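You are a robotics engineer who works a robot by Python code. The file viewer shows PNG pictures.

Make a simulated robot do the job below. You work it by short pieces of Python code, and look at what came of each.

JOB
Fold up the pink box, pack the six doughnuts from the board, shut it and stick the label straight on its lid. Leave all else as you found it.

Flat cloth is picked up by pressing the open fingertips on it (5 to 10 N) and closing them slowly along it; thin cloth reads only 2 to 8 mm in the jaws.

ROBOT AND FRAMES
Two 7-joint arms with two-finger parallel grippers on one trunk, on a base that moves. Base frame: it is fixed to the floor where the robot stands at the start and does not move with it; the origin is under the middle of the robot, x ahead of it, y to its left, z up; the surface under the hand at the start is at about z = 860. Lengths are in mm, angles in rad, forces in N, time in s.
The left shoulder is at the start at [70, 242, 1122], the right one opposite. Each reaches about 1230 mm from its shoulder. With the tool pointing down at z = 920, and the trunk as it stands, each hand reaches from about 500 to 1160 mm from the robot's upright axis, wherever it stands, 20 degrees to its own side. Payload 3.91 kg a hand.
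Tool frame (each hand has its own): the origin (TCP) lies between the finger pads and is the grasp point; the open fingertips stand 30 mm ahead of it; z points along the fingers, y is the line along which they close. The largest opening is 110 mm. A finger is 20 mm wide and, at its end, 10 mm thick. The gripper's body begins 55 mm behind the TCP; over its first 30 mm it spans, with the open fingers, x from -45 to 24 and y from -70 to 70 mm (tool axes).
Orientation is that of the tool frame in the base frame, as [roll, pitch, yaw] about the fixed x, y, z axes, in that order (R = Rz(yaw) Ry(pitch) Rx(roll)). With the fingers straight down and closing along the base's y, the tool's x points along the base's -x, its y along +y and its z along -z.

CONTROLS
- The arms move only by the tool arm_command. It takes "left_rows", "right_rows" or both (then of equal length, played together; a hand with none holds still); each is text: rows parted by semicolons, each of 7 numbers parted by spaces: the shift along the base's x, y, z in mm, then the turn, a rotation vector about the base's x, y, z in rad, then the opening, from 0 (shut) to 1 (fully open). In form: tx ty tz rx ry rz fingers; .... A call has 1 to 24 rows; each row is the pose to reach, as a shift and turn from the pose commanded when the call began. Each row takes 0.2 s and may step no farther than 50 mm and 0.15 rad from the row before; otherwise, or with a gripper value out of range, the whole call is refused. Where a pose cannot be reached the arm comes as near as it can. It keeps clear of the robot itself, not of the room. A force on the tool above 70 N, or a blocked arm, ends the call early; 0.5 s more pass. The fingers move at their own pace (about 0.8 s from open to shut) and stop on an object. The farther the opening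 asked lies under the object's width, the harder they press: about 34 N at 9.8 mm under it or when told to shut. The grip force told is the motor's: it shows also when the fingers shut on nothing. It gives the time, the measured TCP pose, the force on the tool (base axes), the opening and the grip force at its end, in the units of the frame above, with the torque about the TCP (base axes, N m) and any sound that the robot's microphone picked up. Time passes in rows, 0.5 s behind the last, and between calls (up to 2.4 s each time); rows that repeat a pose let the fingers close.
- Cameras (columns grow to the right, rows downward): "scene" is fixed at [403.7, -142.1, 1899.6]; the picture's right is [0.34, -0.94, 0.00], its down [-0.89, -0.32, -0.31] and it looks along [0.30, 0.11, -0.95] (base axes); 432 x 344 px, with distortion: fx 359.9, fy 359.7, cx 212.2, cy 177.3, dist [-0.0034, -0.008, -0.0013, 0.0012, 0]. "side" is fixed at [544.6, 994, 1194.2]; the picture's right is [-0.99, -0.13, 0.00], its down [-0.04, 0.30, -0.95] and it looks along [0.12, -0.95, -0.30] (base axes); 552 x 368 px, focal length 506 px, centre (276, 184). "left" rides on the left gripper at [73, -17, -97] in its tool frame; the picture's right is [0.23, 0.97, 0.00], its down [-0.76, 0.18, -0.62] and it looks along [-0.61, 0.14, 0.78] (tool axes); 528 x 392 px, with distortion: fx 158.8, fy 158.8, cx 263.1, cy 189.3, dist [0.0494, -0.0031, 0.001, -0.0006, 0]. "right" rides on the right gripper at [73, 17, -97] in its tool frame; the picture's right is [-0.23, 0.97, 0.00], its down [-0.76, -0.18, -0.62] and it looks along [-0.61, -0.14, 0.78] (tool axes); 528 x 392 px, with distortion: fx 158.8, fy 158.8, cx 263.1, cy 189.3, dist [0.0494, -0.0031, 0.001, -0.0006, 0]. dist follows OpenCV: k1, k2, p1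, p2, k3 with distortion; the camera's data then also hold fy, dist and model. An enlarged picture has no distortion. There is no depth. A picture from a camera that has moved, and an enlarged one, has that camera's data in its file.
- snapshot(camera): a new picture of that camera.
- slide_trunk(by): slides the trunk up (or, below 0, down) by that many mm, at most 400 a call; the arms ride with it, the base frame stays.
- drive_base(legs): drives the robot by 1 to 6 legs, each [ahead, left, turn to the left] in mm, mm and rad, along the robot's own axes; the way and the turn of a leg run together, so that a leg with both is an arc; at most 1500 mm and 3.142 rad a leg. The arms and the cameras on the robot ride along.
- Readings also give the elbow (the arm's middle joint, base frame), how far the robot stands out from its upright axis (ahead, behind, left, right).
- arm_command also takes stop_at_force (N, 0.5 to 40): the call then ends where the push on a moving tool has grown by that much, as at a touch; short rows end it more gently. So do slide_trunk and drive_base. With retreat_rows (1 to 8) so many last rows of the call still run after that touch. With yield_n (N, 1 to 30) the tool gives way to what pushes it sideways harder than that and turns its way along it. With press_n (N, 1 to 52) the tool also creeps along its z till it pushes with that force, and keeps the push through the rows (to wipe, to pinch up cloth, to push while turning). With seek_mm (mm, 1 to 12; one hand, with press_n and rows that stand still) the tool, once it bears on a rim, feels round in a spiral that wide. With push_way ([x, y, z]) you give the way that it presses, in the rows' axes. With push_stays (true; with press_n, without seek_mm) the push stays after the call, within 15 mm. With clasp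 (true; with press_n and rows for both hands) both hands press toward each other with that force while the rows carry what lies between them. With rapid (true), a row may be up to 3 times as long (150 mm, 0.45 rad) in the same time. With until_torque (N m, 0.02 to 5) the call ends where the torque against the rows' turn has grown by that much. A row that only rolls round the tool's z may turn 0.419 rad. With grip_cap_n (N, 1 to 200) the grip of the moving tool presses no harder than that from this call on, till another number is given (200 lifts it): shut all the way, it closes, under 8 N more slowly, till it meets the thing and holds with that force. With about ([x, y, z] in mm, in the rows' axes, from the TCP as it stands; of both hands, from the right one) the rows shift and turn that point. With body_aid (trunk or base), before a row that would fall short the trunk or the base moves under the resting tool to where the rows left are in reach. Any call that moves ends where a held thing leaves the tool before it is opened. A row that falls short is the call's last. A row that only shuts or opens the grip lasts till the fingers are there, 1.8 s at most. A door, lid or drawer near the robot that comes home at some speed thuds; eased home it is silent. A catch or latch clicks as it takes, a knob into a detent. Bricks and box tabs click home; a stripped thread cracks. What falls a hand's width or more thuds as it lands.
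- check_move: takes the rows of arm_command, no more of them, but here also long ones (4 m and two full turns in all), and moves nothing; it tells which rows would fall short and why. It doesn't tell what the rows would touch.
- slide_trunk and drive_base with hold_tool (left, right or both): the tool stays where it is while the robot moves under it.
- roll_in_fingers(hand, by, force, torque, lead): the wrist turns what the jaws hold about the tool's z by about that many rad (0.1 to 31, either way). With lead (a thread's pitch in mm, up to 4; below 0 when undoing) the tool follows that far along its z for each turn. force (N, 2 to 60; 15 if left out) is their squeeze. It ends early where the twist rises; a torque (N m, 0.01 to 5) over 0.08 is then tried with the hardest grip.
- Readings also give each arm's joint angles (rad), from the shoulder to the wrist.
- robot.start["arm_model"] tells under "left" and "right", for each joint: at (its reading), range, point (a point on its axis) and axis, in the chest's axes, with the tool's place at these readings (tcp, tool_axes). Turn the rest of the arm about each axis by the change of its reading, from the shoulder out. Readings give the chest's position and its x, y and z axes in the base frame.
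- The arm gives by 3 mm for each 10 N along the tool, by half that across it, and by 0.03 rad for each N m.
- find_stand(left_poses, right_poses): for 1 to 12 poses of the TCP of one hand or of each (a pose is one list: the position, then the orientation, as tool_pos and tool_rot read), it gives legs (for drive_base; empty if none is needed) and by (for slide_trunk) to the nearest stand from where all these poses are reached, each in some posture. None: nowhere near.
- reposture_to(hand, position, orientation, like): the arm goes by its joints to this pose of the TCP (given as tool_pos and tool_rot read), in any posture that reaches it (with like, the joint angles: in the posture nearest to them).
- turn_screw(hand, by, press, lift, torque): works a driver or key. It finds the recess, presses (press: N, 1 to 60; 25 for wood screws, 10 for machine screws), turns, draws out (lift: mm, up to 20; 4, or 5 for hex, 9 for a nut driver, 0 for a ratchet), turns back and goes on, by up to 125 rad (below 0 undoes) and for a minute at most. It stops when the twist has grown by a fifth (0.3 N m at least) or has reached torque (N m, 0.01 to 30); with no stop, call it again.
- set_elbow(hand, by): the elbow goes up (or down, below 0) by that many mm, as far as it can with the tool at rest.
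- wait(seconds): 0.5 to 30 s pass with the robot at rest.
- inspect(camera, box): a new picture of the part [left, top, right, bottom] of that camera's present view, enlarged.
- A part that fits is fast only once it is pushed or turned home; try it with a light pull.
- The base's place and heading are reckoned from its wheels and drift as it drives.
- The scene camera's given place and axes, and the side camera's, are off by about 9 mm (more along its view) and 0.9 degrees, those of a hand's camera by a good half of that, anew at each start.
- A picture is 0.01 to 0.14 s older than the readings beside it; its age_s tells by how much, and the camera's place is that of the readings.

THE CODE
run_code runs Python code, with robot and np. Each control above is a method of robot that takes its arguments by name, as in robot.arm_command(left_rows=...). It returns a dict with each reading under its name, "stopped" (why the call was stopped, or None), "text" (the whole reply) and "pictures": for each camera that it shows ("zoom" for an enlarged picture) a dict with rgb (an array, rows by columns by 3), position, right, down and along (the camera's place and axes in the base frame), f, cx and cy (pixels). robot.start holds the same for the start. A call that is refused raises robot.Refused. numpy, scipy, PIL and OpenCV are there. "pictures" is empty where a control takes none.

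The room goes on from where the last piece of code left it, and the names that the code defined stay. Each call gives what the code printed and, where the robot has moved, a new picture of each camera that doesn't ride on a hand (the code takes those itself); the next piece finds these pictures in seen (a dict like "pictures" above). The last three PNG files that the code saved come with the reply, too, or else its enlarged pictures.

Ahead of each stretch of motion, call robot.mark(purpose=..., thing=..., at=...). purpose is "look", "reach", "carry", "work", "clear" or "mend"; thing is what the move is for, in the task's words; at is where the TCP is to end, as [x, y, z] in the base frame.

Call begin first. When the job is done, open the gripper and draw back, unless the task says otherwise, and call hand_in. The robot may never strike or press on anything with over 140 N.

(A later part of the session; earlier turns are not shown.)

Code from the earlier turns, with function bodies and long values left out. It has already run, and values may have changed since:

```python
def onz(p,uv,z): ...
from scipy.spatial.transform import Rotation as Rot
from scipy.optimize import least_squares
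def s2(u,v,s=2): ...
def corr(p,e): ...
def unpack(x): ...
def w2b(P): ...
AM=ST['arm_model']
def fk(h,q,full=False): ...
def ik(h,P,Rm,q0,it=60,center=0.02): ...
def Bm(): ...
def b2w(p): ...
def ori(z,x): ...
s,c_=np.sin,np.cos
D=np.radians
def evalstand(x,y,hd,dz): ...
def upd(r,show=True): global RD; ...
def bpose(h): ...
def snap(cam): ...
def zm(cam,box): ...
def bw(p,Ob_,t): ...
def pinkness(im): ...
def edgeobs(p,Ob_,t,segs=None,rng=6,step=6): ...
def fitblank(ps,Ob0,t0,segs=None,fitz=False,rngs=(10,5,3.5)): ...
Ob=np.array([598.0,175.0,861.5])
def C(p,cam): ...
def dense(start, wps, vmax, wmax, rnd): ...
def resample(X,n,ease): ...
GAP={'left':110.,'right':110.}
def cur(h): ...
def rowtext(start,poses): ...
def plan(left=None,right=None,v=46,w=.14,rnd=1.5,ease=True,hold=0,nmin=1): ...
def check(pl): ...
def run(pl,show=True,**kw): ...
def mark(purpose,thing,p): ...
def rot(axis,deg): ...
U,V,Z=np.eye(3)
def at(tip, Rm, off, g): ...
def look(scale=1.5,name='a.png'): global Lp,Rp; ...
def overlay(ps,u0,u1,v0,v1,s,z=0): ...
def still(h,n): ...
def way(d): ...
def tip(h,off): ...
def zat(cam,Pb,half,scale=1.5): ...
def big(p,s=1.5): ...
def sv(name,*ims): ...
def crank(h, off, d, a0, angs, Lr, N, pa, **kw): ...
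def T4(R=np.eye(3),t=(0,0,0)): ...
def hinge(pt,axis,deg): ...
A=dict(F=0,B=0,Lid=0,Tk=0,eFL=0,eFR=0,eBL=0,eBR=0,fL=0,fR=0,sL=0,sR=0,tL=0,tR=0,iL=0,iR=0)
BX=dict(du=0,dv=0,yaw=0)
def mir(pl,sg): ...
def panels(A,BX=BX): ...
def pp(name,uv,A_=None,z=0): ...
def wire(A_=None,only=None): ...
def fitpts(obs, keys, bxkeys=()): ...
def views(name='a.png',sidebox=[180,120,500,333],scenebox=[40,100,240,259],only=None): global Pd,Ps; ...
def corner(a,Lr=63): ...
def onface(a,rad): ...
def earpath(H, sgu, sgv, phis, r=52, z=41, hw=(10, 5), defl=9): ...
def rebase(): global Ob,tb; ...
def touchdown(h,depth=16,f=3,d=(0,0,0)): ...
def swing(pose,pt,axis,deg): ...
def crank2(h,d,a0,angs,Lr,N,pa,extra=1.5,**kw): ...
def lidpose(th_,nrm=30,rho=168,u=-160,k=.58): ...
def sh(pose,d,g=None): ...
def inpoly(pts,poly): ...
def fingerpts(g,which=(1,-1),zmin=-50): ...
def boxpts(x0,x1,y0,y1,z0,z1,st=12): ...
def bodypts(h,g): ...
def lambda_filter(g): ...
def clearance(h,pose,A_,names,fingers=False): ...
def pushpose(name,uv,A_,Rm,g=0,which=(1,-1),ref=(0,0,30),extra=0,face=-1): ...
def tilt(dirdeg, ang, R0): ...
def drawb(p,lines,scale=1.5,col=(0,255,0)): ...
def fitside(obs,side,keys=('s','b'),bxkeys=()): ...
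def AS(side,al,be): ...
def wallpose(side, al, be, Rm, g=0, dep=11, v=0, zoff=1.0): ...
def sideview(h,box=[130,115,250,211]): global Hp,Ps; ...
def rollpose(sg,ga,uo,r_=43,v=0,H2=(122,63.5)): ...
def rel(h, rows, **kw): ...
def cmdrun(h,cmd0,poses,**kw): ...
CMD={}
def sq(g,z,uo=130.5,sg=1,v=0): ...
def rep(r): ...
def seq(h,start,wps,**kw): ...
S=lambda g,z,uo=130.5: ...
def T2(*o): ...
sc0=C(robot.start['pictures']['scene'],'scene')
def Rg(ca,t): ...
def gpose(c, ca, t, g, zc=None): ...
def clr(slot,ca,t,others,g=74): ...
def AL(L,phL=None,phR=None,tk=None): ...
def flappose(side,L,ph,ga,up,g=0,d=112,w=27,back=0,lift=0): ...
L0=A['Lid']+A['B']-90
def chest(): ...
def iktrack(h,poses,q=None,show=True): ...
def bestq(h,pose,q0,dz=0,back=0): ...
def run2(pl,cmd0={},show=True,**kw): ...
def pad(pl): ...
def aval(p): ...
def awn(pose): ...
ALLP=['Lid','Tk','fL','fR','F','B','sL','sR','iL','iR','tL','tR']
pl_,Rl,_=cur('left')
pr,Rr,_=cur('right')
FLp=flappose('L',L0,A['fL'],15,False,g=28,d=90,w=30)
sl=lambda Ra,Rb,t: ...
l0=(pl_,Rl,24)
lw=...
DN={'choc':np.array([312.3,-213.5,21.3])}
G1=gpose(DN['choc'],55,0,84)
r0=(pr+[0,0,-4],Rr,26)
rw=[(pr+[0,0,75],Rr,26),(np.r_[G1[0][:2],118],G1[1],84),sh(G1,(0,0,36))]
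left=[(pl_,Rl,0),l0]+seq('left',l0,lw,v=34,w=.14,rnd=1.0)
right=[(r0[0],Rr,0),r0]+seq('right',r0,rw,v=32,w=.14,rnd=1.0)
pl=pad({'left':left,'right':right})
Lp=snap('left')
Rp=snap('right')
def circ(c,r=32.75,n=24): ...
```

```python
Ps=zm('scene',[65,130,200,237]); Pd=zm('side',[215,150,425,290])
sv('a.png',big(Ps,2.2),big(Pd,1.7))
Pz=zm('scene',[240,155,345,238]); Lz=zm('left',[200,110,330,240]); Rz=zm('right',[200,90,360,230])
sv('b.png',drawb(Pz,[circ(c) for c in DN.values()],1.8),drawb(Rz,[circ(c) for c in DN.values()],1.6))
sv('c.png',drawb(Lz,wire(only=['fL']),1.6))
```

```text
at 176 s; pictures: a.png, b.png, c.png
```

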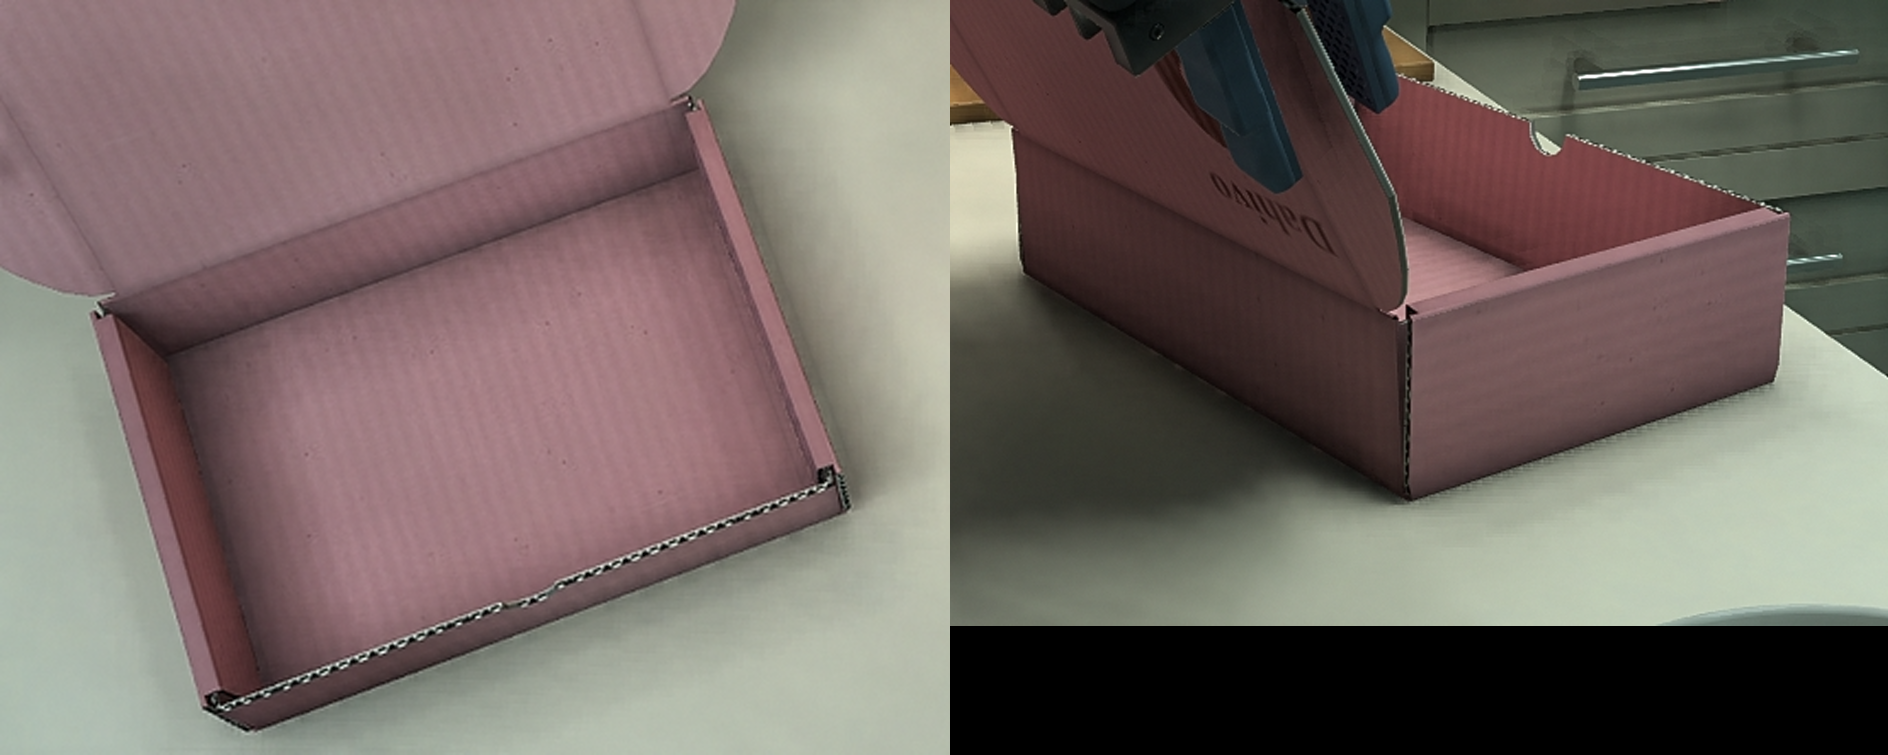

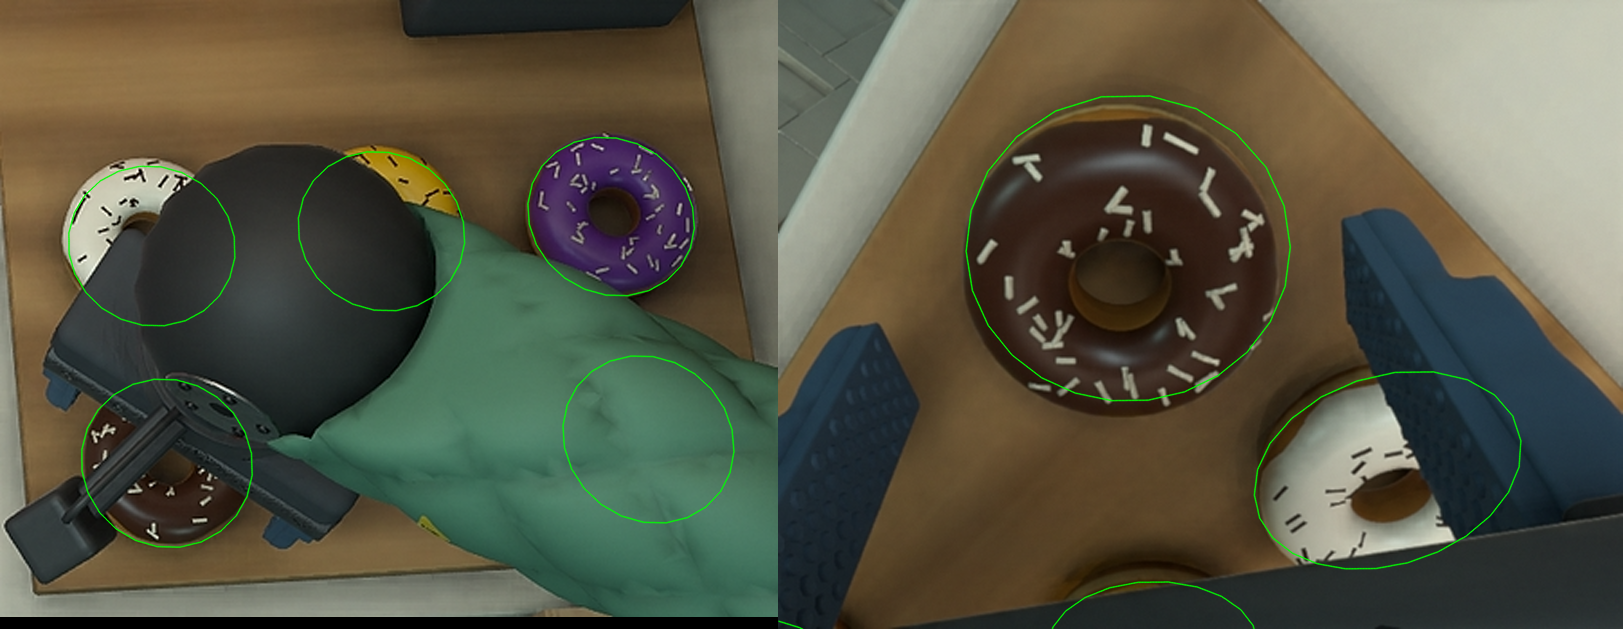

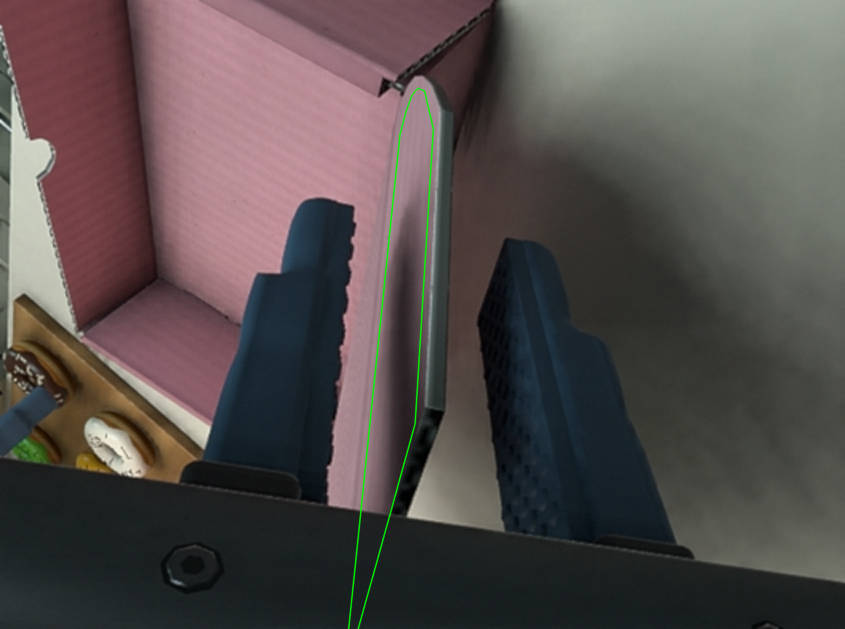

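```python
def pb(p,u,v,sc,z): return w2b(onz(p,s2(u,v,sc),Ob[2]+z))
for n,q,z in [('BL in',(167,357),1),('BR in',(697,168),1),('FR out',(849,509),-1),('FL out',(251,730),-1),('FL in',(259,668),1),('FR in',(818,468),1),
              ('Ltop back out',(91,315),64),('Ltop back in',(113,316),64),('Ltop front out',(202,703),64),('Ltop front in',(218,688),64),('Rtop back in',(684,113),64),('Rtop front in',(815,468),64),('Rtop front out',(838,464),64),('Ftop L',(218,709),62),('Ftop R',(832,481),62),('hingeL',(116,294),62),('hingeR',(669,97),62)]:
    print(n,np.round(pb(Ps,*q,2.2,z),1))
for n,q in[('BL',(1411-950,499)),('FL',(1775-950,380)),('BR',(1024-950,272))]: print(n,np.round(pb(Pd,*q,1.7,-1.5),1))
print('tri Ltop back out',T2((Ps,(91,315),2.2),(Pd,(1411-950,320),1.7)))
print('tri Ltop front out',T2((Ps,(202,703),2.2),(Pd,(1789-950,214),1.7)))
print('choc hand',np.round(pb(Rz,1122-778,260,1.6,21.3),1),np.round(DN['choc'],1))
print('white',np.round(pb(Pz,146,238,1.8,21.3),1),'yellow',np.round(pb(Pz,380,227,1.8,21.3),1),'purple',np.round(pb(Pz,612,215,1.8,21.3),1))
```

```text
BL in [-122.7   77.7    1. ]
BR in [114.9  78.6   1. ]
FR out [124.8 -88.5  -1. ]
FL out [-133.   -87.9   -1. ]
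FL in [-122.6  -65.1    1. ]
FR in [118.6 -67.7   1. ]
Ltop back out [-132.8   79.2   64. ]
Ltop back in [-124.7   75.6   64. ]
Ltop front out [-132.8  -88.1   64. ]
Ltop front in [-125.6  -84.7   64. ]
Rtop back in [116.9  76.9  64. ]
Rtop front in [116.4 -84.9  64. ]
Rtop front out [125.4 -86.6  64. ]
Ftop L [-128.2  -91.9   62. ]
Ftop R [120.9 -91.7  62. ]
hingeL [-121.6   85.1   62. ]
hingeR [113.4  86.8  62. ]
BL [-131.5   77.9   -1.5]
FL [-132.7  -89.5   -1.5]
BR [123.6  79.6  -1.5]
tri Ltop back out (array([567.9, 329.7, 923.6]), array([-133.1,   80.1,   62.1]), array([0.2, 0.2]))
tri Ltop front out (array([441.1, 218.8, 924.6]), array([-133.7,  -88.4,   63.1]), array([0.8, 0.8]))
choc hand [ 311.4 -215.3   21.3] [ 312.7 -213.5   21.3]
white [ 341.1 -128.8   21.3] yellow [ 428.8 -157.8   21.3] purple [ 516.3 -186.3   21.3]
at 176 s; pictures: none, as the robot has not moved
```

```python
DW={'choc':b2w((311.7,-215,21.3)),'white':b2w((340.3,-130,21.3)),'yellow':b2w((428,-159,21.3)),'purple':b2w((515.5,-187.5,21.3)),'pink':b2w(DN['pink']+[-.8,-1.2,0]),'green':b2w(DN['green'])}
BX.update(du=-3.5,dv=-4,yaw=0); rebase(); A['B']=85; A['F']=86.5; A['Lid']=L0+90-85+0.3; L0=A['Lid']+A['B']-90
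dn=lambda n: np.r_[w2b(DW[n])[:2],21.3]
G1=gpose(dn('choc'),55,0,84)
right=seq('right',cur('right'),[G1],v=14); right+=[sh(G1,(0,0,0),0)]
pL=cur('left')
left=[pL]*(len(right)-1)+[sh(pL,(0,0,0),0)]
mark('reach','chocolate doughnut',G1[0])
r=run2({'left':left,'right':right},grip_cap_n=5)
print(np.round(G1[0],1))
Lz=zm('left',[160,60,360,240]); Rz=zm('right',[150,130,380,300])
sv('a.png',drawb(Lz,wire(),1.5),drawb(Rz,[circ(dn('choc'))],1.5))
```

```text
t=180.1 stopped=None
 L tcp [-154.1  147.8  164.5] z [ 0.251 -0.474 -0.844] gap 2.6 F [ 0.3 -0.9  1.9] T [-0.06 -0.08 -0.02] g 15 elb [-608.  -63.  258.]
 R tcp [ 313.6 -211.8   41.2] z [-0.003 -0.005 -1.   ] gap 41.0 F [-1.3 -0.7  2.1] T [0.07 0.02 0.05] g 3 elb [ 596. -622.  313.] 
[ 315.2 -211.    41.8]
at 180 s; pictures: scene, side, a.png
```

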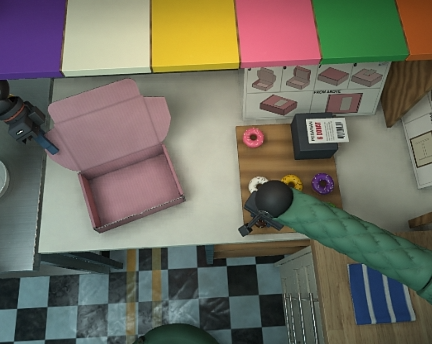

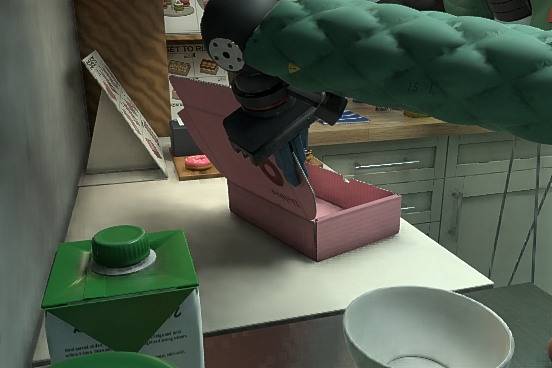

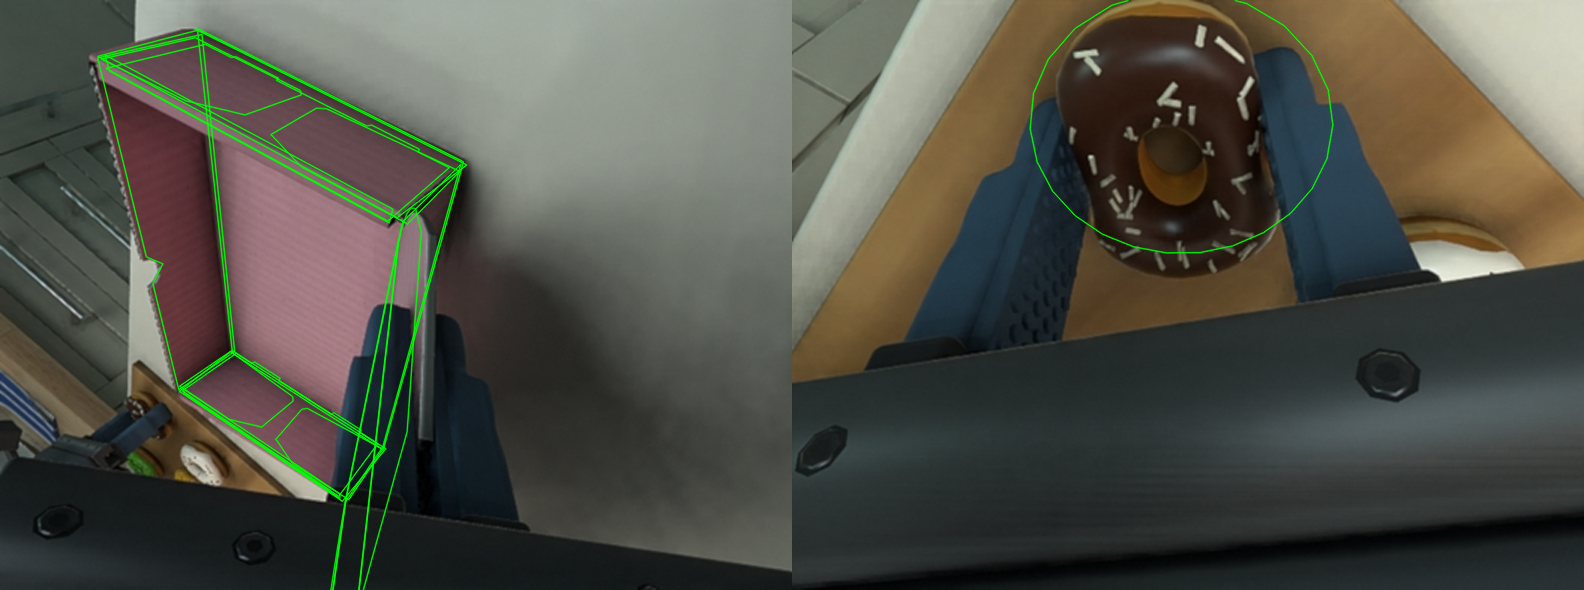

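```python
mark('mend','chocolate doughnut',cur('right')[0])
r=rel('right',[((0,0,0),57)])
Rz=zm('right',[150,110,380,280]); Pd=zm('side',[260,120,350,180])
sv('a.png',big(Rz,1.6),big(Pd,1.5))
print(r['text'])
```

```text
t=180.7 stopped=None
 L tcp [-154.   147.7  164.5] z [ 0.251 -0.474 -0.844] gap 2.6 F [-0.4 -0.1  0.6] T [-0.05 -0.05 -0.03] g 15 elb [-611.  -61.  257.]
 R tcp [ 313.7 -211.8   41.2] z [-0.006 -0.002 -1.   ] gap 57.3 F [-0.2 -0.7  2.5] T [0.02 0.01 0.02] g 0 elb [ 596. -622.  313.] 
clock: 180.7
left_tool_pos: [599.5, 390.1, 1026.0]
left_tool_rot: [-2.624, 0.241, 2.384]
left_force: [-0.6, 0.4, 1.0]
left_mean force: [-0.3, 0.23, 0.61]
left_ft_torque: [-0.07, 0.0, -0.03]
left_finger_gap: 2.6
left_gripper_force: 15.0
left_joint angles: [1.194, 0.654, -1.141, 1.532, 1.834, -1.745, -0.429]
left_elbow: [140.8, 594.4, 1118.6]
right_tool_pos: [639.0, -198.5, 902.7]
right_tool_rot: [3.14, -0.006, 2.907]
right_force: [-0.8, -1.2, 2.5]
right_mean force: [-0.69, -0.3, 2.5]
right_ft_torque: [0.02, -0.01, 0.02]
right_finger_gap: 57.3
right_gripper_force: 0.1
right_joint angles: [0.918, 1.307, -1.23, 2.229, -1.88, 1.436, -1.496]
right_elbow: [517.6, -681.5, 1174.6]
right joints allow a turn about the tool's z of: [4.538, -1.396]
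trunk travel left (down, up): [-715.0, 225.0]
robot x, y, heading: [-33.0, -121.9, 0.498]
stands out: [944.0, 270.0, 640.0, 845.0]
chest position: [-20.4, -118.9, 1269.4]
chest axes: [[0.8795, 0.4758, -0.0084], [-0.4758, 0.8796, 0.0016], [0.0082, 0.0025, 1.0]]
at 181 s; pictures: scene, side, a.png
```

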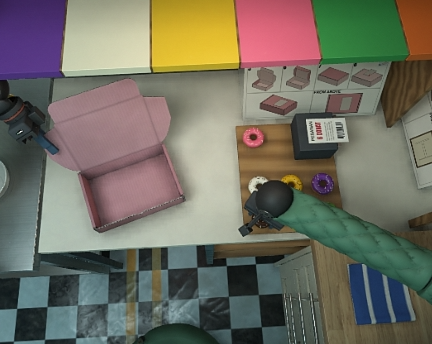

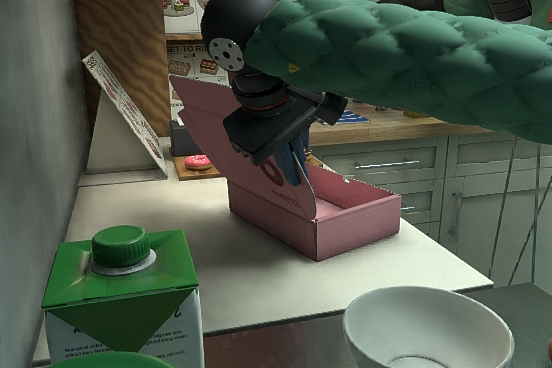

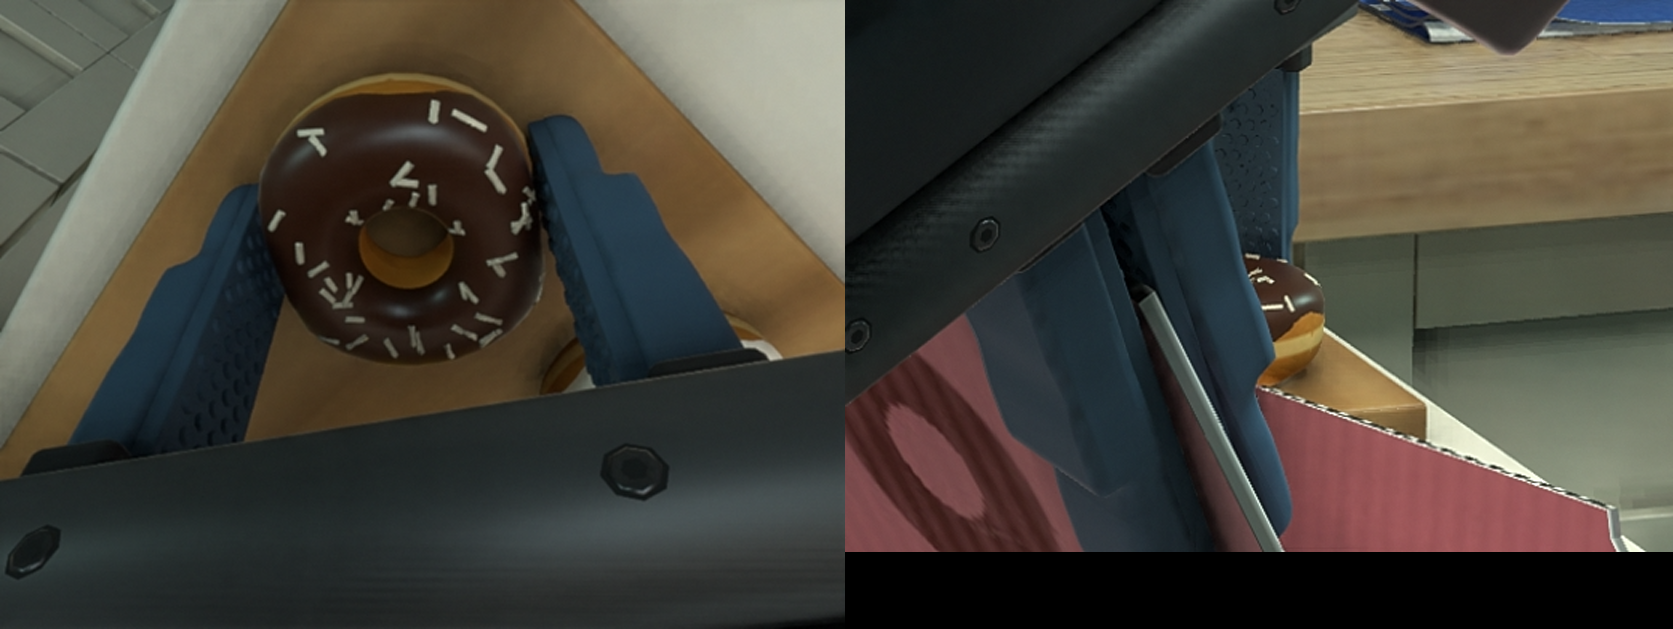

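```python
mark('carry','chocolate doughnut',cur('right')[0]+[0,0,20])
r=rel('right',[((0,0,0),53.8),((0,0,5),53.8),((0,0,14),53.8),((0,0,20),53.8)])
Rz=zm('right',[150,110,380,280]); Pd=zm('side',[260,110,350,170])
sv('a.png',big(Rz,1.6),big(Pd,1.5))
print(r['right_gripper_force'])
```

```text
t=182.6 stopped=None
 L tcp [-154.1  147.8  164.5] z [ 0.251 -0.474 -0.844] gap 2.6 F [ 0.4 -0.3  0.4] T [-0.07 -0.08  0.  ] g 15 elb [-611.  -61.  257.]
 R tcp [ 311.6 -212.7   60.9] z [-0.005 -0.009 -1.   ] gap 53.4 F [ 0.2  0.6 -0.4] T [-0.03 -0.02 -0.05] g 1 elb [ 595. -622.  317.] 
0.8
at 183 s; pictures: scene, side, a.png
```

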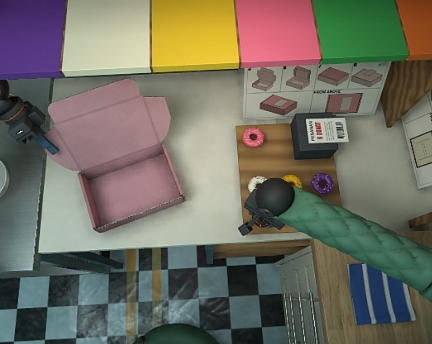

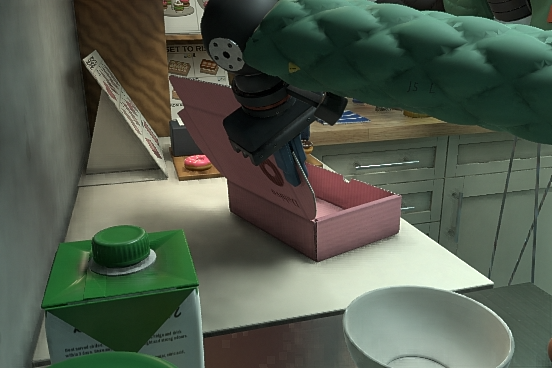

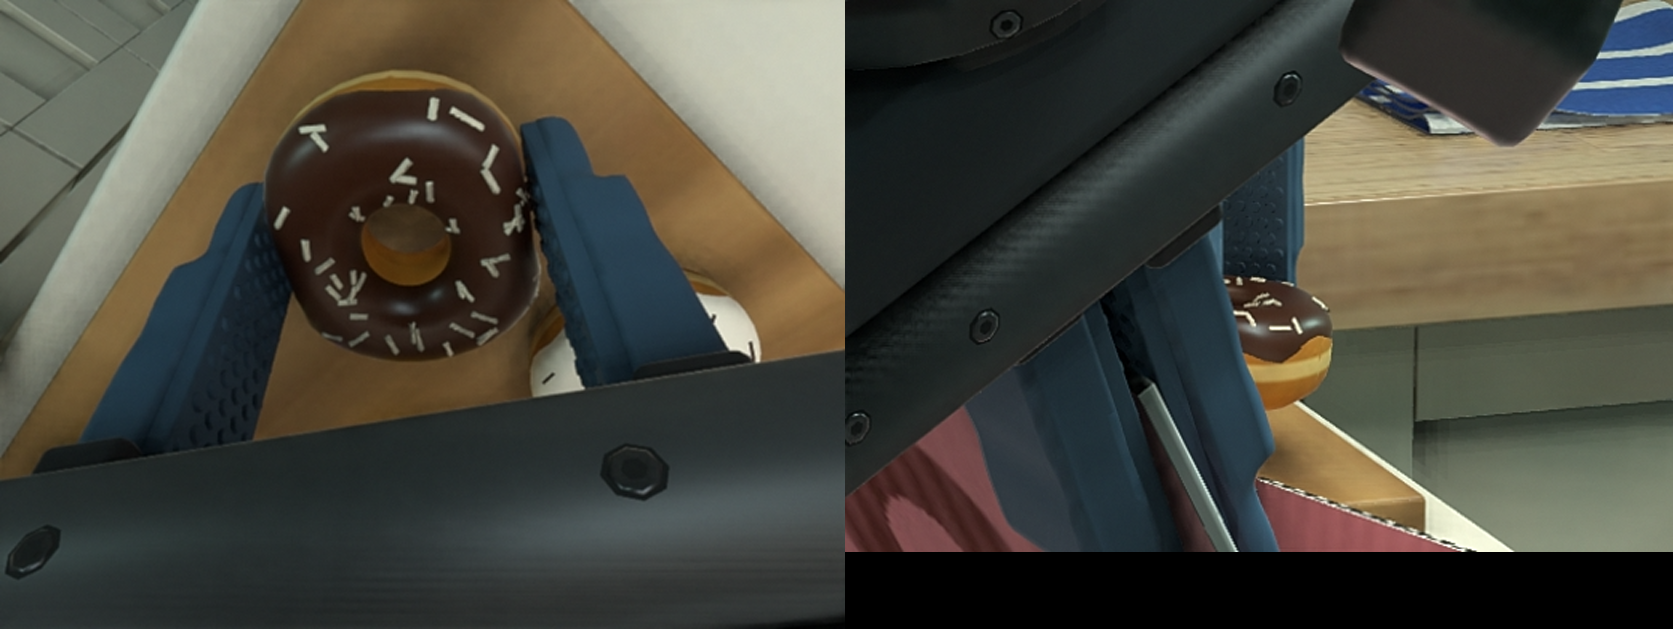

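```python
SL={'BL':(-70.5,35.5),'BM':(0,35.5),'BR':(70.5,35.5),'FL':(-70.5,-35),'FM':(0,-35),'FR':(70.5,-35)}
GG=53.8; ZP=35.3; ZC=116
def carry(name,slot,off=(0,0),ca=42):
    p,R,g=cur('right'); Rp_=Rg(ca,0); t=np.r_[np.array(SL[slot])-np.array(off),ZP]
    wps=[(np.r_[p[:2],ZC-8],R,g),(np.r_[p[:2]*.8+t[:2]*.2,ZC],sl(R,Rp_,.2),g),(np.r_[t[:2],ZC],Rp_,g)]
    a=seq('right',cur('right'),wps+[(t,Rp_,g)],v=34,w=.12,rnd=1.0)
    return {'right':a},t
pl,t=carry('choc','BL')
for b in pl['right']: print(np.round(b[0]),clearance('right',b,A,ALLP,True))
mark('carry','chocolate doughnut',t)
r=run2(pl)
def boxview():
    global Rz,Ps
    Rz=zm('right',[60,30,460,330]); Ps=zm('scene',[65,130,200,237])
    sv('a.png',drawb(Rz,wire(only=['floor','F','B','iL','iR'])+[circ(np.r_[c,14.5]) for c in SL.values()],1.6),drawb(Ps,wire(only=['floor','F','B','iL','iR'])+[circ(np.r_[c,14.5]) for c in SL.values()],1.8))
boxview()
```

```text
[ 312. -213.   77.] {}
[ 307. -210.  105.] {}
[ 282. -194.  111.] {}
[ 254. -176.  114.] {}
[ 227. -158.  116.] {}
[ 199. -140.  116.] {}
[ 171. -121.  116.] {'sR': 30}
[ 143. -103.  116.] {'F': 25, 'sR': 24, 'tR': 23, 'iR': 24}
[116. -85. 116.] {'F': 28, 'sR': 30, 'tR': 28, 'iR': 28}
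[ 88. -67. 116.] {'F': 25, 'sR': 25, 'tR': 24, 'iR': 25}
[ 60. -49. 116.] {'F': 25}
[ 32. -31. 116.] {}
[  4. -13. 116.] {}
[-23.   5. 116.] {}
[-51.  23. 116.] {}
[-70.  35. 105.] {'B': 25, 'Lid': 25, 'sL': 26, 'tL': 21, 'iL': 21}
[-70.  36.  73.] {'B': 17, 'Lid': 17, 'fL': 28, 'sL': 18, 'tL': 12, 'iL': 11}
[-70.  36.  47.] {'B': 14, 'Lid': 13, 'fL': 21, 'sL': 17, 'tL': 12, 'iL': 11}
[-70.  36.  35.] {'B': 13, 'Lid': 7, 'fL': 17, 'sL': 17, 'tL': 12, 'iL': 11}
t=187.5 stopped=None
 L tcp [-156.3  148.9  165.2] z [ 0.261 -0.476 -0.84 ] gap 2.6 F [ 0.2 -0.3  2.6] T [-0.14 -0.21  0.1 ] g 16 elb [-609.  -61.  260.]
 R tcp [-68.   37.7  35.4] z [ 0.003  0.004 -1.   ] gap 53.4 F [ 0.2  0.2 -0.4] T [ 0.04 -0.03 -0.03] g 1 elb [ 353. -241.  203.]
at 187 s; pictures: scene, side, a.png
```

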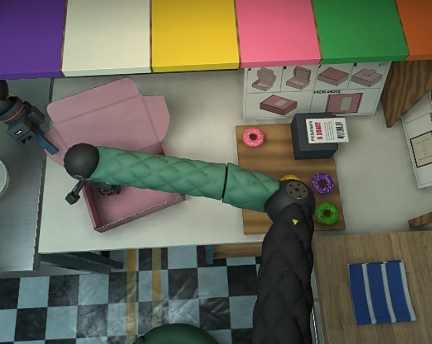

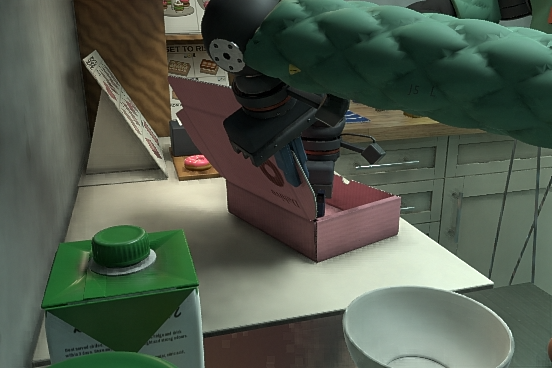

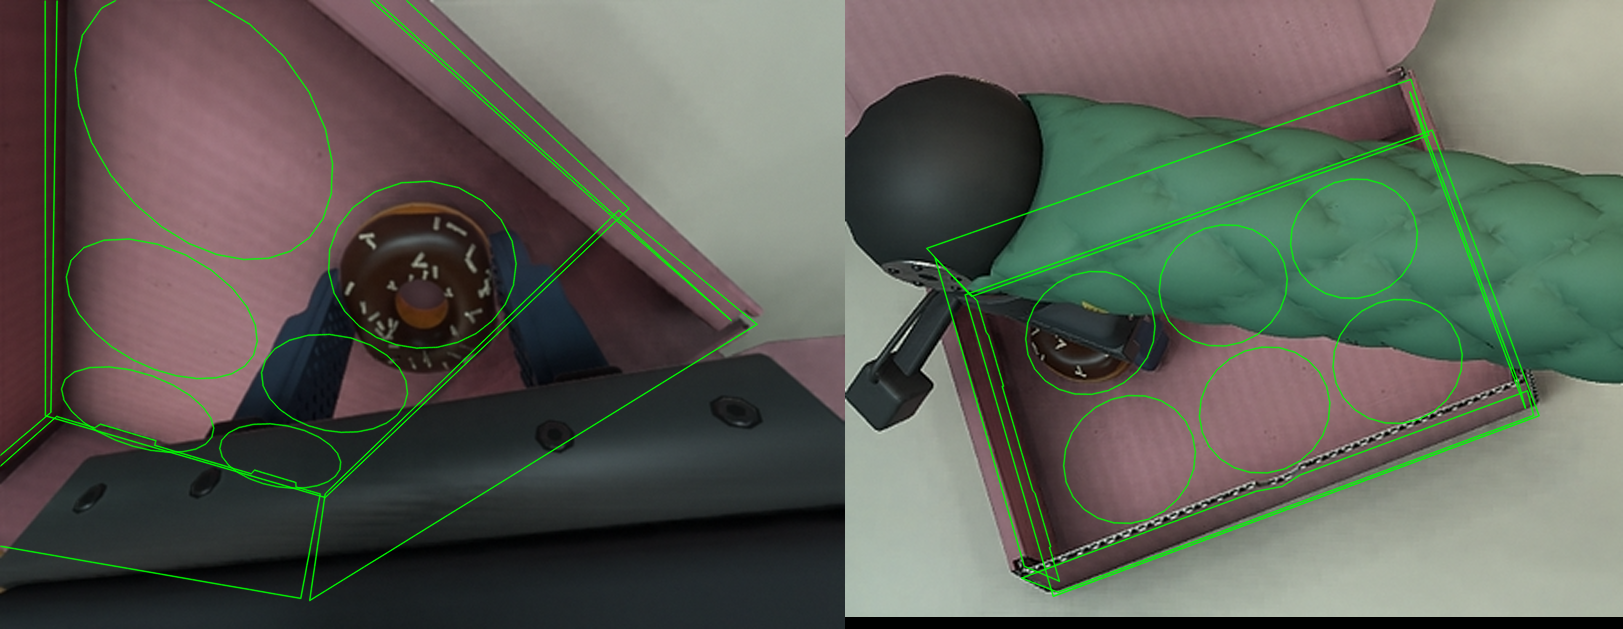

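```python
print('choc in box',np.round(pb(Rz,418,288,1.6,14.5),1),'hole',np.round(pb(Rz,421,303,1.6,17),1))
for n,q,z in [('FR out',(1540-845,413),-1),('FL out',(1052-845,595),-1),('Ltop front out',(1011-845,572),64),('Rtop back in',(1398-845,88),64),('hingeR',(1386-845,73),62)]:
    print(n,np.round(pb(Ps,*q,1.8,z),1))
Pz=zm('scene',[270,160,350,232]); Pd=zm('side',[215,150,425,290])
sv('a.png',drawb(Pz,[circ(dn(n)) for n in DW],1.8),drawb(Pd,wire(only=['B','sL','F']),1.6))
```

```text
choc in box [-66.4  36.6  14.5] hole [-63.   40.2  17. ]
FR out [129.1 -82.9  -1. ]
FL out [-128.4  -83.1   -1. ]
Ltop front out [-128.6  -82.8   64. ]
Rtop back in [118.   84.3  64. ]
hingeR [115.   95.2  62. ]
at 187 s; pictures: a.png
```

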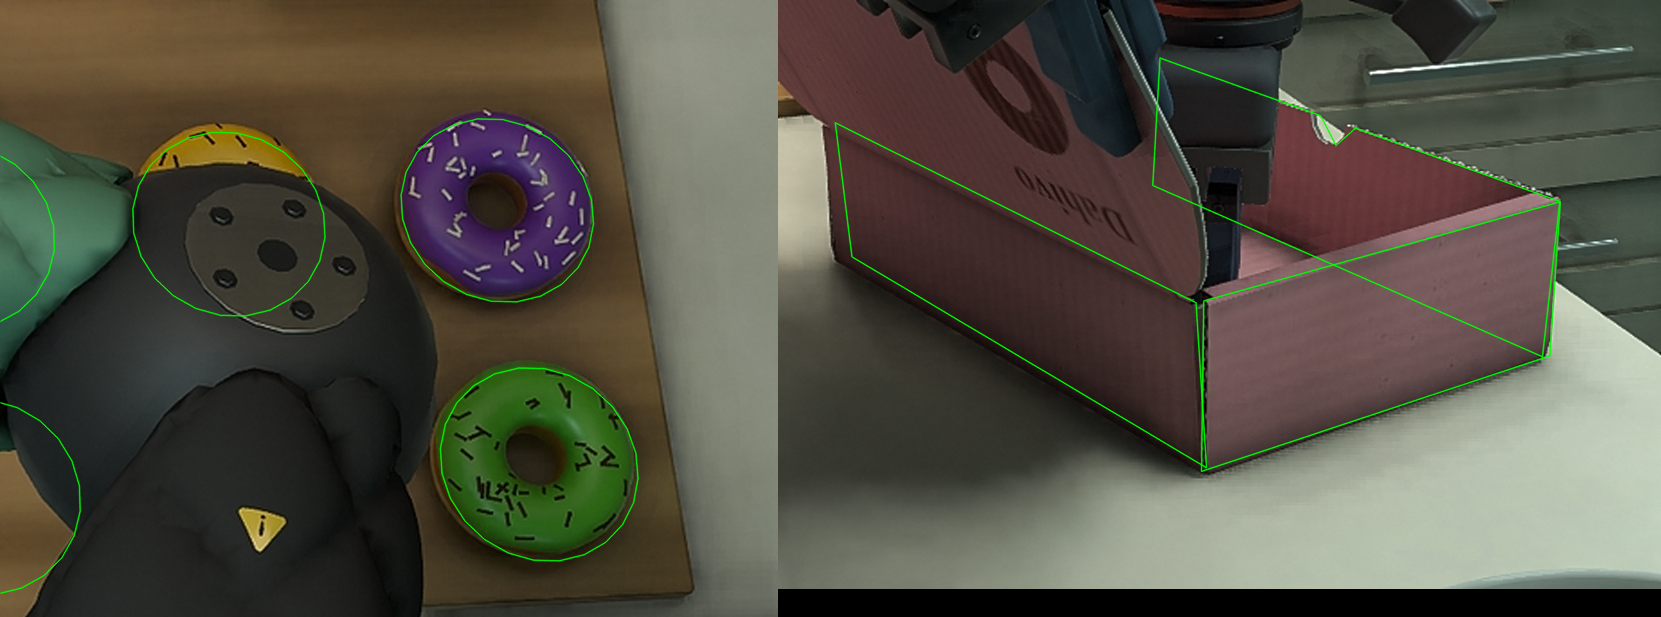

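```python
DW['green']=b2w(pb(Pz,533,461,1.8,21.3)+[-.8,-1.3,0]); DW['purple']=b2w(pb(Pz,494,206,1.8,21.3)+[-.8,-1.3,0])
def pick(name,ca=50,go=73):
    p,R,g=cur('right'); G=gpose(dn(name),ca,0,81); G=sh(G,(0,0,.3))
    s0=(p,R,go)
    wps=[(np.r_[p[:2],ZC-4],R,go),(np.r_[p[:2]*.25+G[0][:2]*.75,ZC-4],sl(R,G[1],.75),81),(np.r_[G[0][:2],92],G[1],81),G]
    a=[s0]+seq('right',s0,wps,v=42,w=.12,rnd=1.0)
    a+=[sh(G,(0,0,0),74),sh(G,(0,0,0),GG)]
    return {'right':a},G
def held(name):
    global Rz
    Rz=zm('right',[150,110,380,280]); p,R,g=cur('right')
    c=p+R@np.array([0,0,20.5])
    sv('a.png',drawb(Rz,[circ(c)],1.6),big(zm('scene',[65,130,200,237]),1.8))
pl,G=pick('white')
print([(np.round(b[0]).astype(int).tolist(),min(list(clearance('right',b,A,ALLP,True).values())+[30])) for b in pl['right']])
mark('reach','white doughnut',G[0])
r=run2(pl,grip_cap_n=8)
print(np.round(G[0],1),r['right_gripper_force'])
held('white')
```

```text
[([-68, 38, 35], 5), ([-68, 38, 55], 6), ([-68, 38, 93], 11), ([-49, 30, 112], 26), ([-13, 16, 112], 30), ([24, 1, 112], 30), ([60, -13, 112], 27), ([96, -28, 112], 19), ([133, -42, 112], 21), ([169, -56, 112], 19), ([205, -71, 112], 30), ([241, -85, 111], 30), ([277, -100, 105], 30), ([313, -114, 98], 30), ([341, -125, 84], 30), ([344, -126, 56], 30), ([344, -126, 42], 30), ([344, -126, 42], 30), ([344, -126, 42], 30)]
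t=194.8 stopped=None
 L tcp [-154.3  148.8  166. ] z [ 0.259 -0.475 -0.841] gap 2.6 F [ 0.  -0.2  1.6] T [-0.11 -0.18  0.05] g 15 elb [-606.  -64.  257.]
 R tcp [ 341.9 -125.9   43.6] z [ 0.004 -0.004 -1.   ] gap 54.4 F [ 0.  -0.1  0.1] T [ 0.01 -0.01 -0.03] g 2 elb [ 588. -564.  290.] 
[ 343.8 -126.    42.1] 2.1
at 195 s; pictures: scene, side, a.png
```

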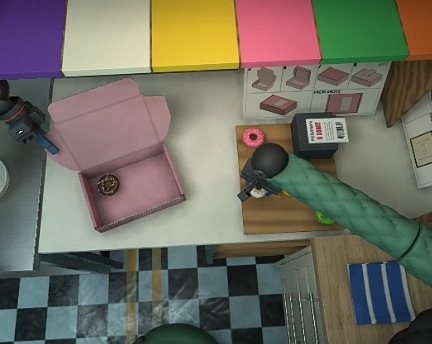

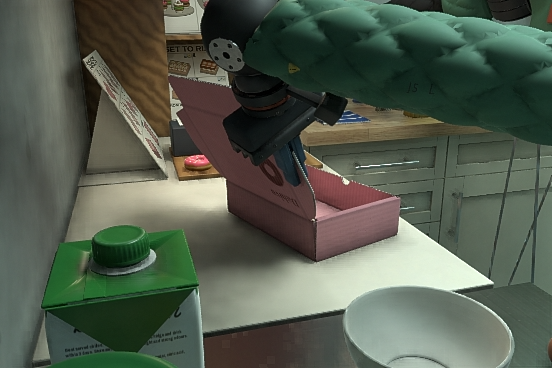

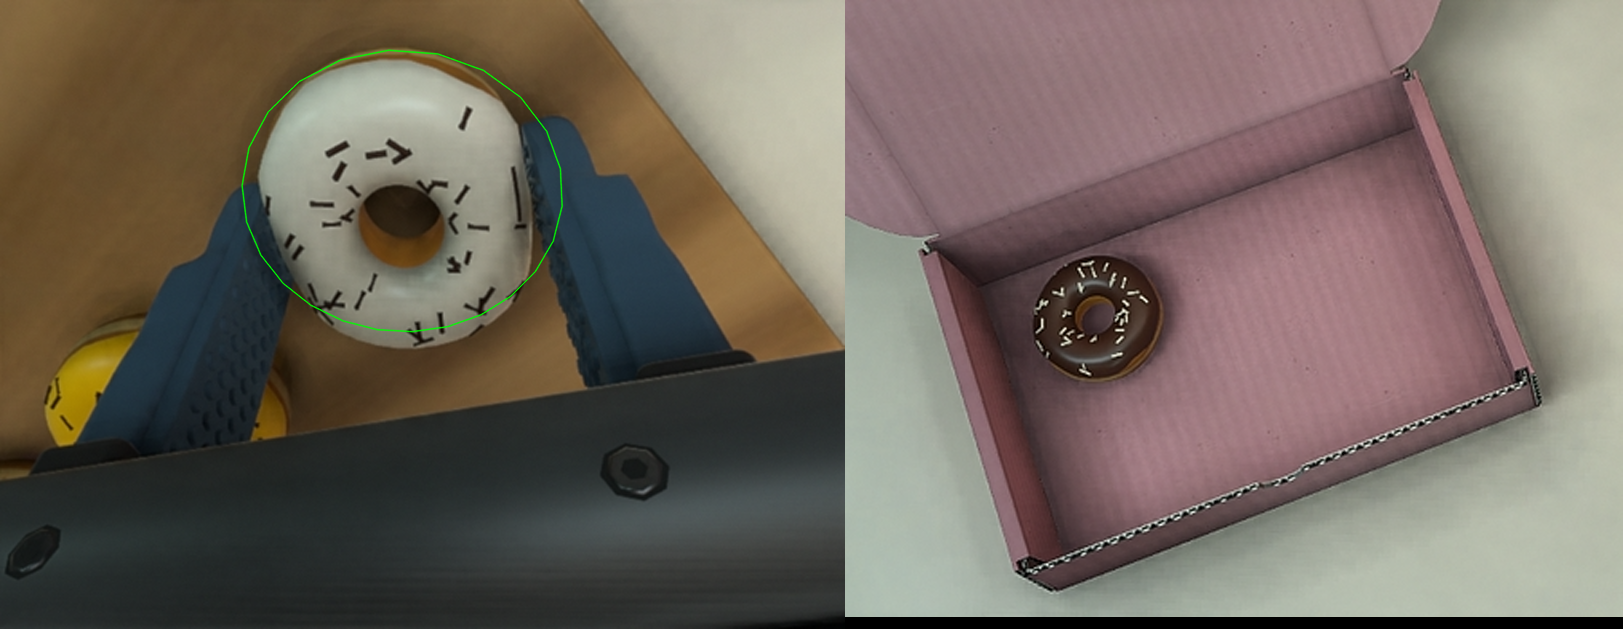

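```python
Ps=zm('scene',[65,130,200,237])
REF={'FR':((128.8,-84.2),-1),'FL':((-129,-84.2),-1),'BL':((-119,81.8),1),'BR':((118.7,82.3),1),'LT':((-129,83.2),64),'RT':((120.7,80.9),64)}
def fitbox(p,sc,pts,apply=True):
    X=np.array([REF[k][0] for k in pts]); Y=np.array([pb(p,*q,sc,REF[k][1])[:2] for k,q in pts.items()])
    f=lambda x:(X@rot(Z,x[2])[:2,:2].T+x[:2]-Y).ravel()
    so=least_squares(f,[0,0,0.]); print('box shift',np.round(so.x,2),np.round(f(so.x),1))
    if apply: BX.update(du=so.x[0],dv=so.x[1],yaw=so.x[2]); rebase()
cw=b2w(pb(Ps,1099-845,318,1.8,14.5)); ww=b2w(pb(Rz,398,198,1.6,21.3))
print('choc scene (old frame)',np.round(w2b(cw),1))
fitbox(Ps,1.8,{'FR':(1542-845,402),'FL':(1055-845,591),'BL':(981-845,286),'BR':(1415-845,128),'LT':(920-845,251),'RT':(1402-845,83)})
print('choc',np.round(w2b(cw),1),'white-tcp',np.round(w2b(ww)-cur('right')[0],1))
```

```text
choc scene (old frame) [-64.1  41.   14.5]
box shift [1.72 4.33 0.68] [-0.5 -0.5  0.2  0.4  0.4 -0.2 -0.6  0.3 -0.2 -0.4  0.7  0.4]
choc [-65.4  37.4  14.5] white-tcp [ -2.   -2.  -22.3]
at 195 s; pictures: 526_zoom.png
```

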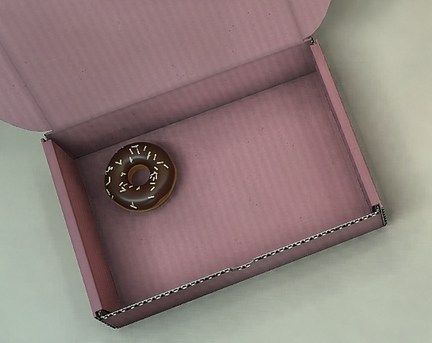

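```python
SL.update(BM=(3.5,36),BR=(72.5,36),BL=(-65.4,37.4))
def carry(name,slot,off=(0,0),ca=42):
    p,R,g=cur('right'); Rp_=Rg(ca,0); t=np.r_[np.array(SL[slot])-np.array(off),p[2]-6.2]
    wps=[(np.r_[p[:2],ZC-12],R,g),(np.r_[p[:2]*.8+t[:2]*.2,ZC],sl(R,Rp_,.2),g),(np.r_[t[:2],ZC],Rp_,g)]
    a=seq('right',cur('right'),wps+[(t,Rp_,g)],v=34,w=.12,rnd=1.0)
    print('min clear',min([min(list(clearance('right',b,A,ALLP,True).values())+[30]) for b in a]),len(a),np.round(t,1))
    return {'right':a},t
pl,t=carry('white','BM',(-1.5,-1.5))
mark('carry','white doughnut',t)
r=run2(pl)
boxview()
```

```text
min clear 6 17 [ 5.  37.5 37.4]
t=199.2 stopped=None
 L tcp [-155.2  147.5  164.7] z [ 0.256 -0.478 -0.84 ] gap 2.6 F [ 0.1 -1.   2.2] T [-0.11 -0.16  0.05] g 16 elb [-610.  -58.  256.]
 R tcp [ 7.1 37.8 35.2] z [-0.003  0.004 -1.   ] gap 54.4 F [-0.3  0.3 -0.1] T [-0.01  0.01 -0.03] g 2 elb [ 398. -287.  209.]
at 199 s; pictures: scene, side, a.png
```

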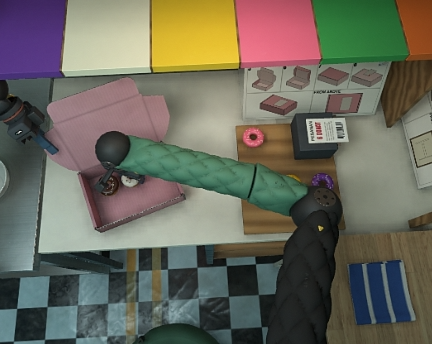

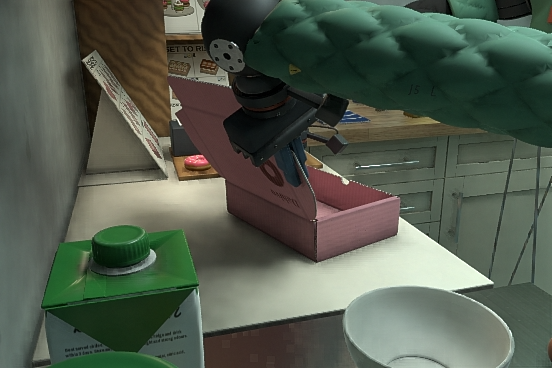

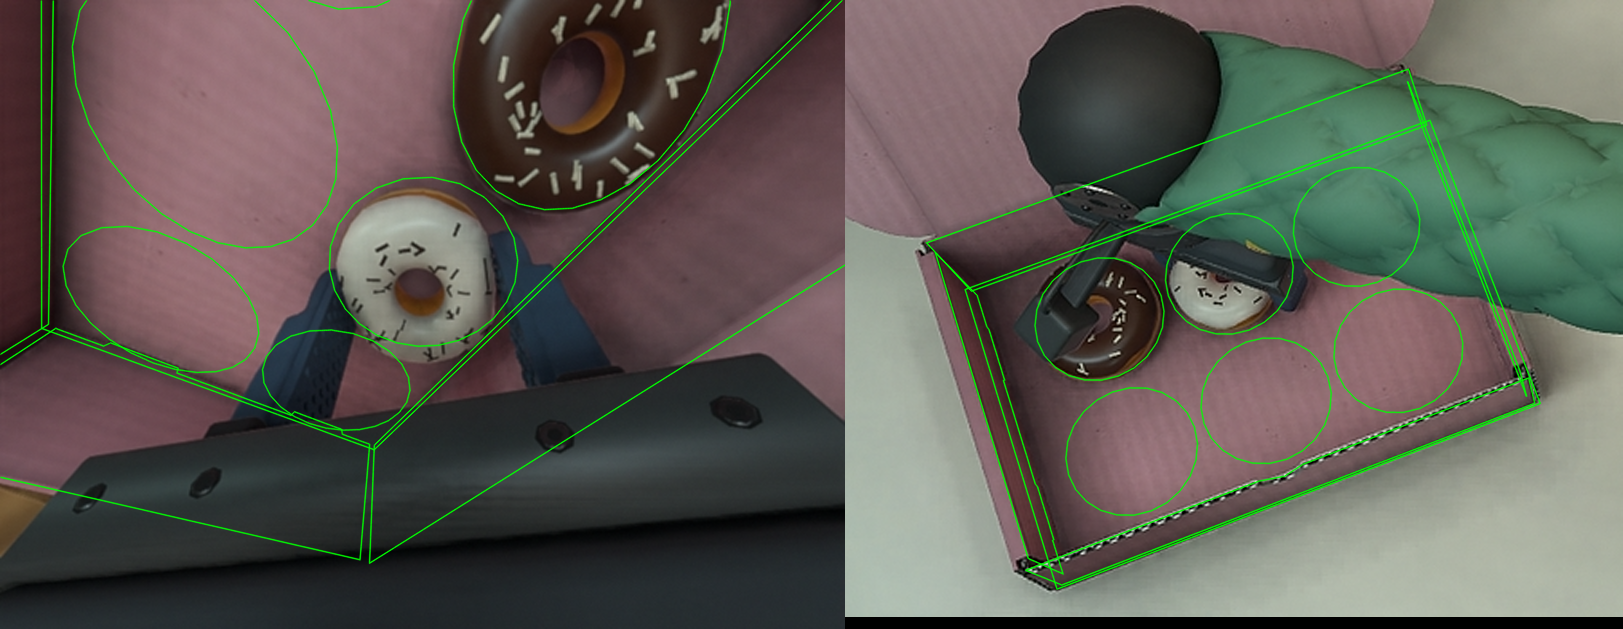

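```python
def pick(name,ca=50,go=73,comp=(1.9,0,-.7)):
    p,R,g=cur('right'); G=sh(gpose(dn(name),ca,0,81),comp)
    s0=(p,R,go)
    wps=[(np.r_[p[:2],ZC-4],R,go),(np.r_[p[:2]*.25+G[0][:2]*.75,ZC-4],sl(R,G[1],.75),81),(np.r_[G[0][:2],92],G[1],81),G]
    a=[s0]+seq('right',s0,wps,v=42,w=.12,rnd=1.0)
    a+=[sh(G,(0,0,0),74),sh(G,(0,0,0),GG)]
    print('min clear',min([min(list(clearance('right',b,A,ALLP,True).values())+[30]) for b in a]),len(a),np.round(G[0],1))
    return {'right':a},G
def held(name):
    global Rz,Ps
    Rz=zm('right',[150,110,380,280]); p,R,g=cur('right'); Ps=zm('scene',[65,130,200,237])
    c=p+R@np.array([0,0,20.5])
    sv('a.png',drawb(Rz,[circ(c)],1.6),drawb(Ps,wire(only=['floor'])+[circ(np.r_[c,14.5]) for c in SL.values()],1.8))
pl,G=pick('yellow',ca=55)
mark('reach','yellow doughnut',G[0])
r=run2(pl)
print(r['right_gripper_force'])
held('yellow')
```

```text
min clear 5 19 [ 429.8 -164.4   41.1]
t=205.8 stopped=None
 L tcp [-153.4  146.2  164.7] z [ 0.253 -0.476 -0.842] gap 2.6 F [-0.  -0.   1.7] T [-0.04 -0.1   0.03] g 15 elb [-610.  -58.  256.]
 R tcp [ 429.9 -165.4   39.5] z [ 0.001  0.006 -1.   ] gap 53.5 F [0.  0.  0.3] T [-0.02 -0.07  0.04] g 1 elb [ 589. -640.  320.] 
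0.9
at 206 s; pictures: scene, side, a.png
```

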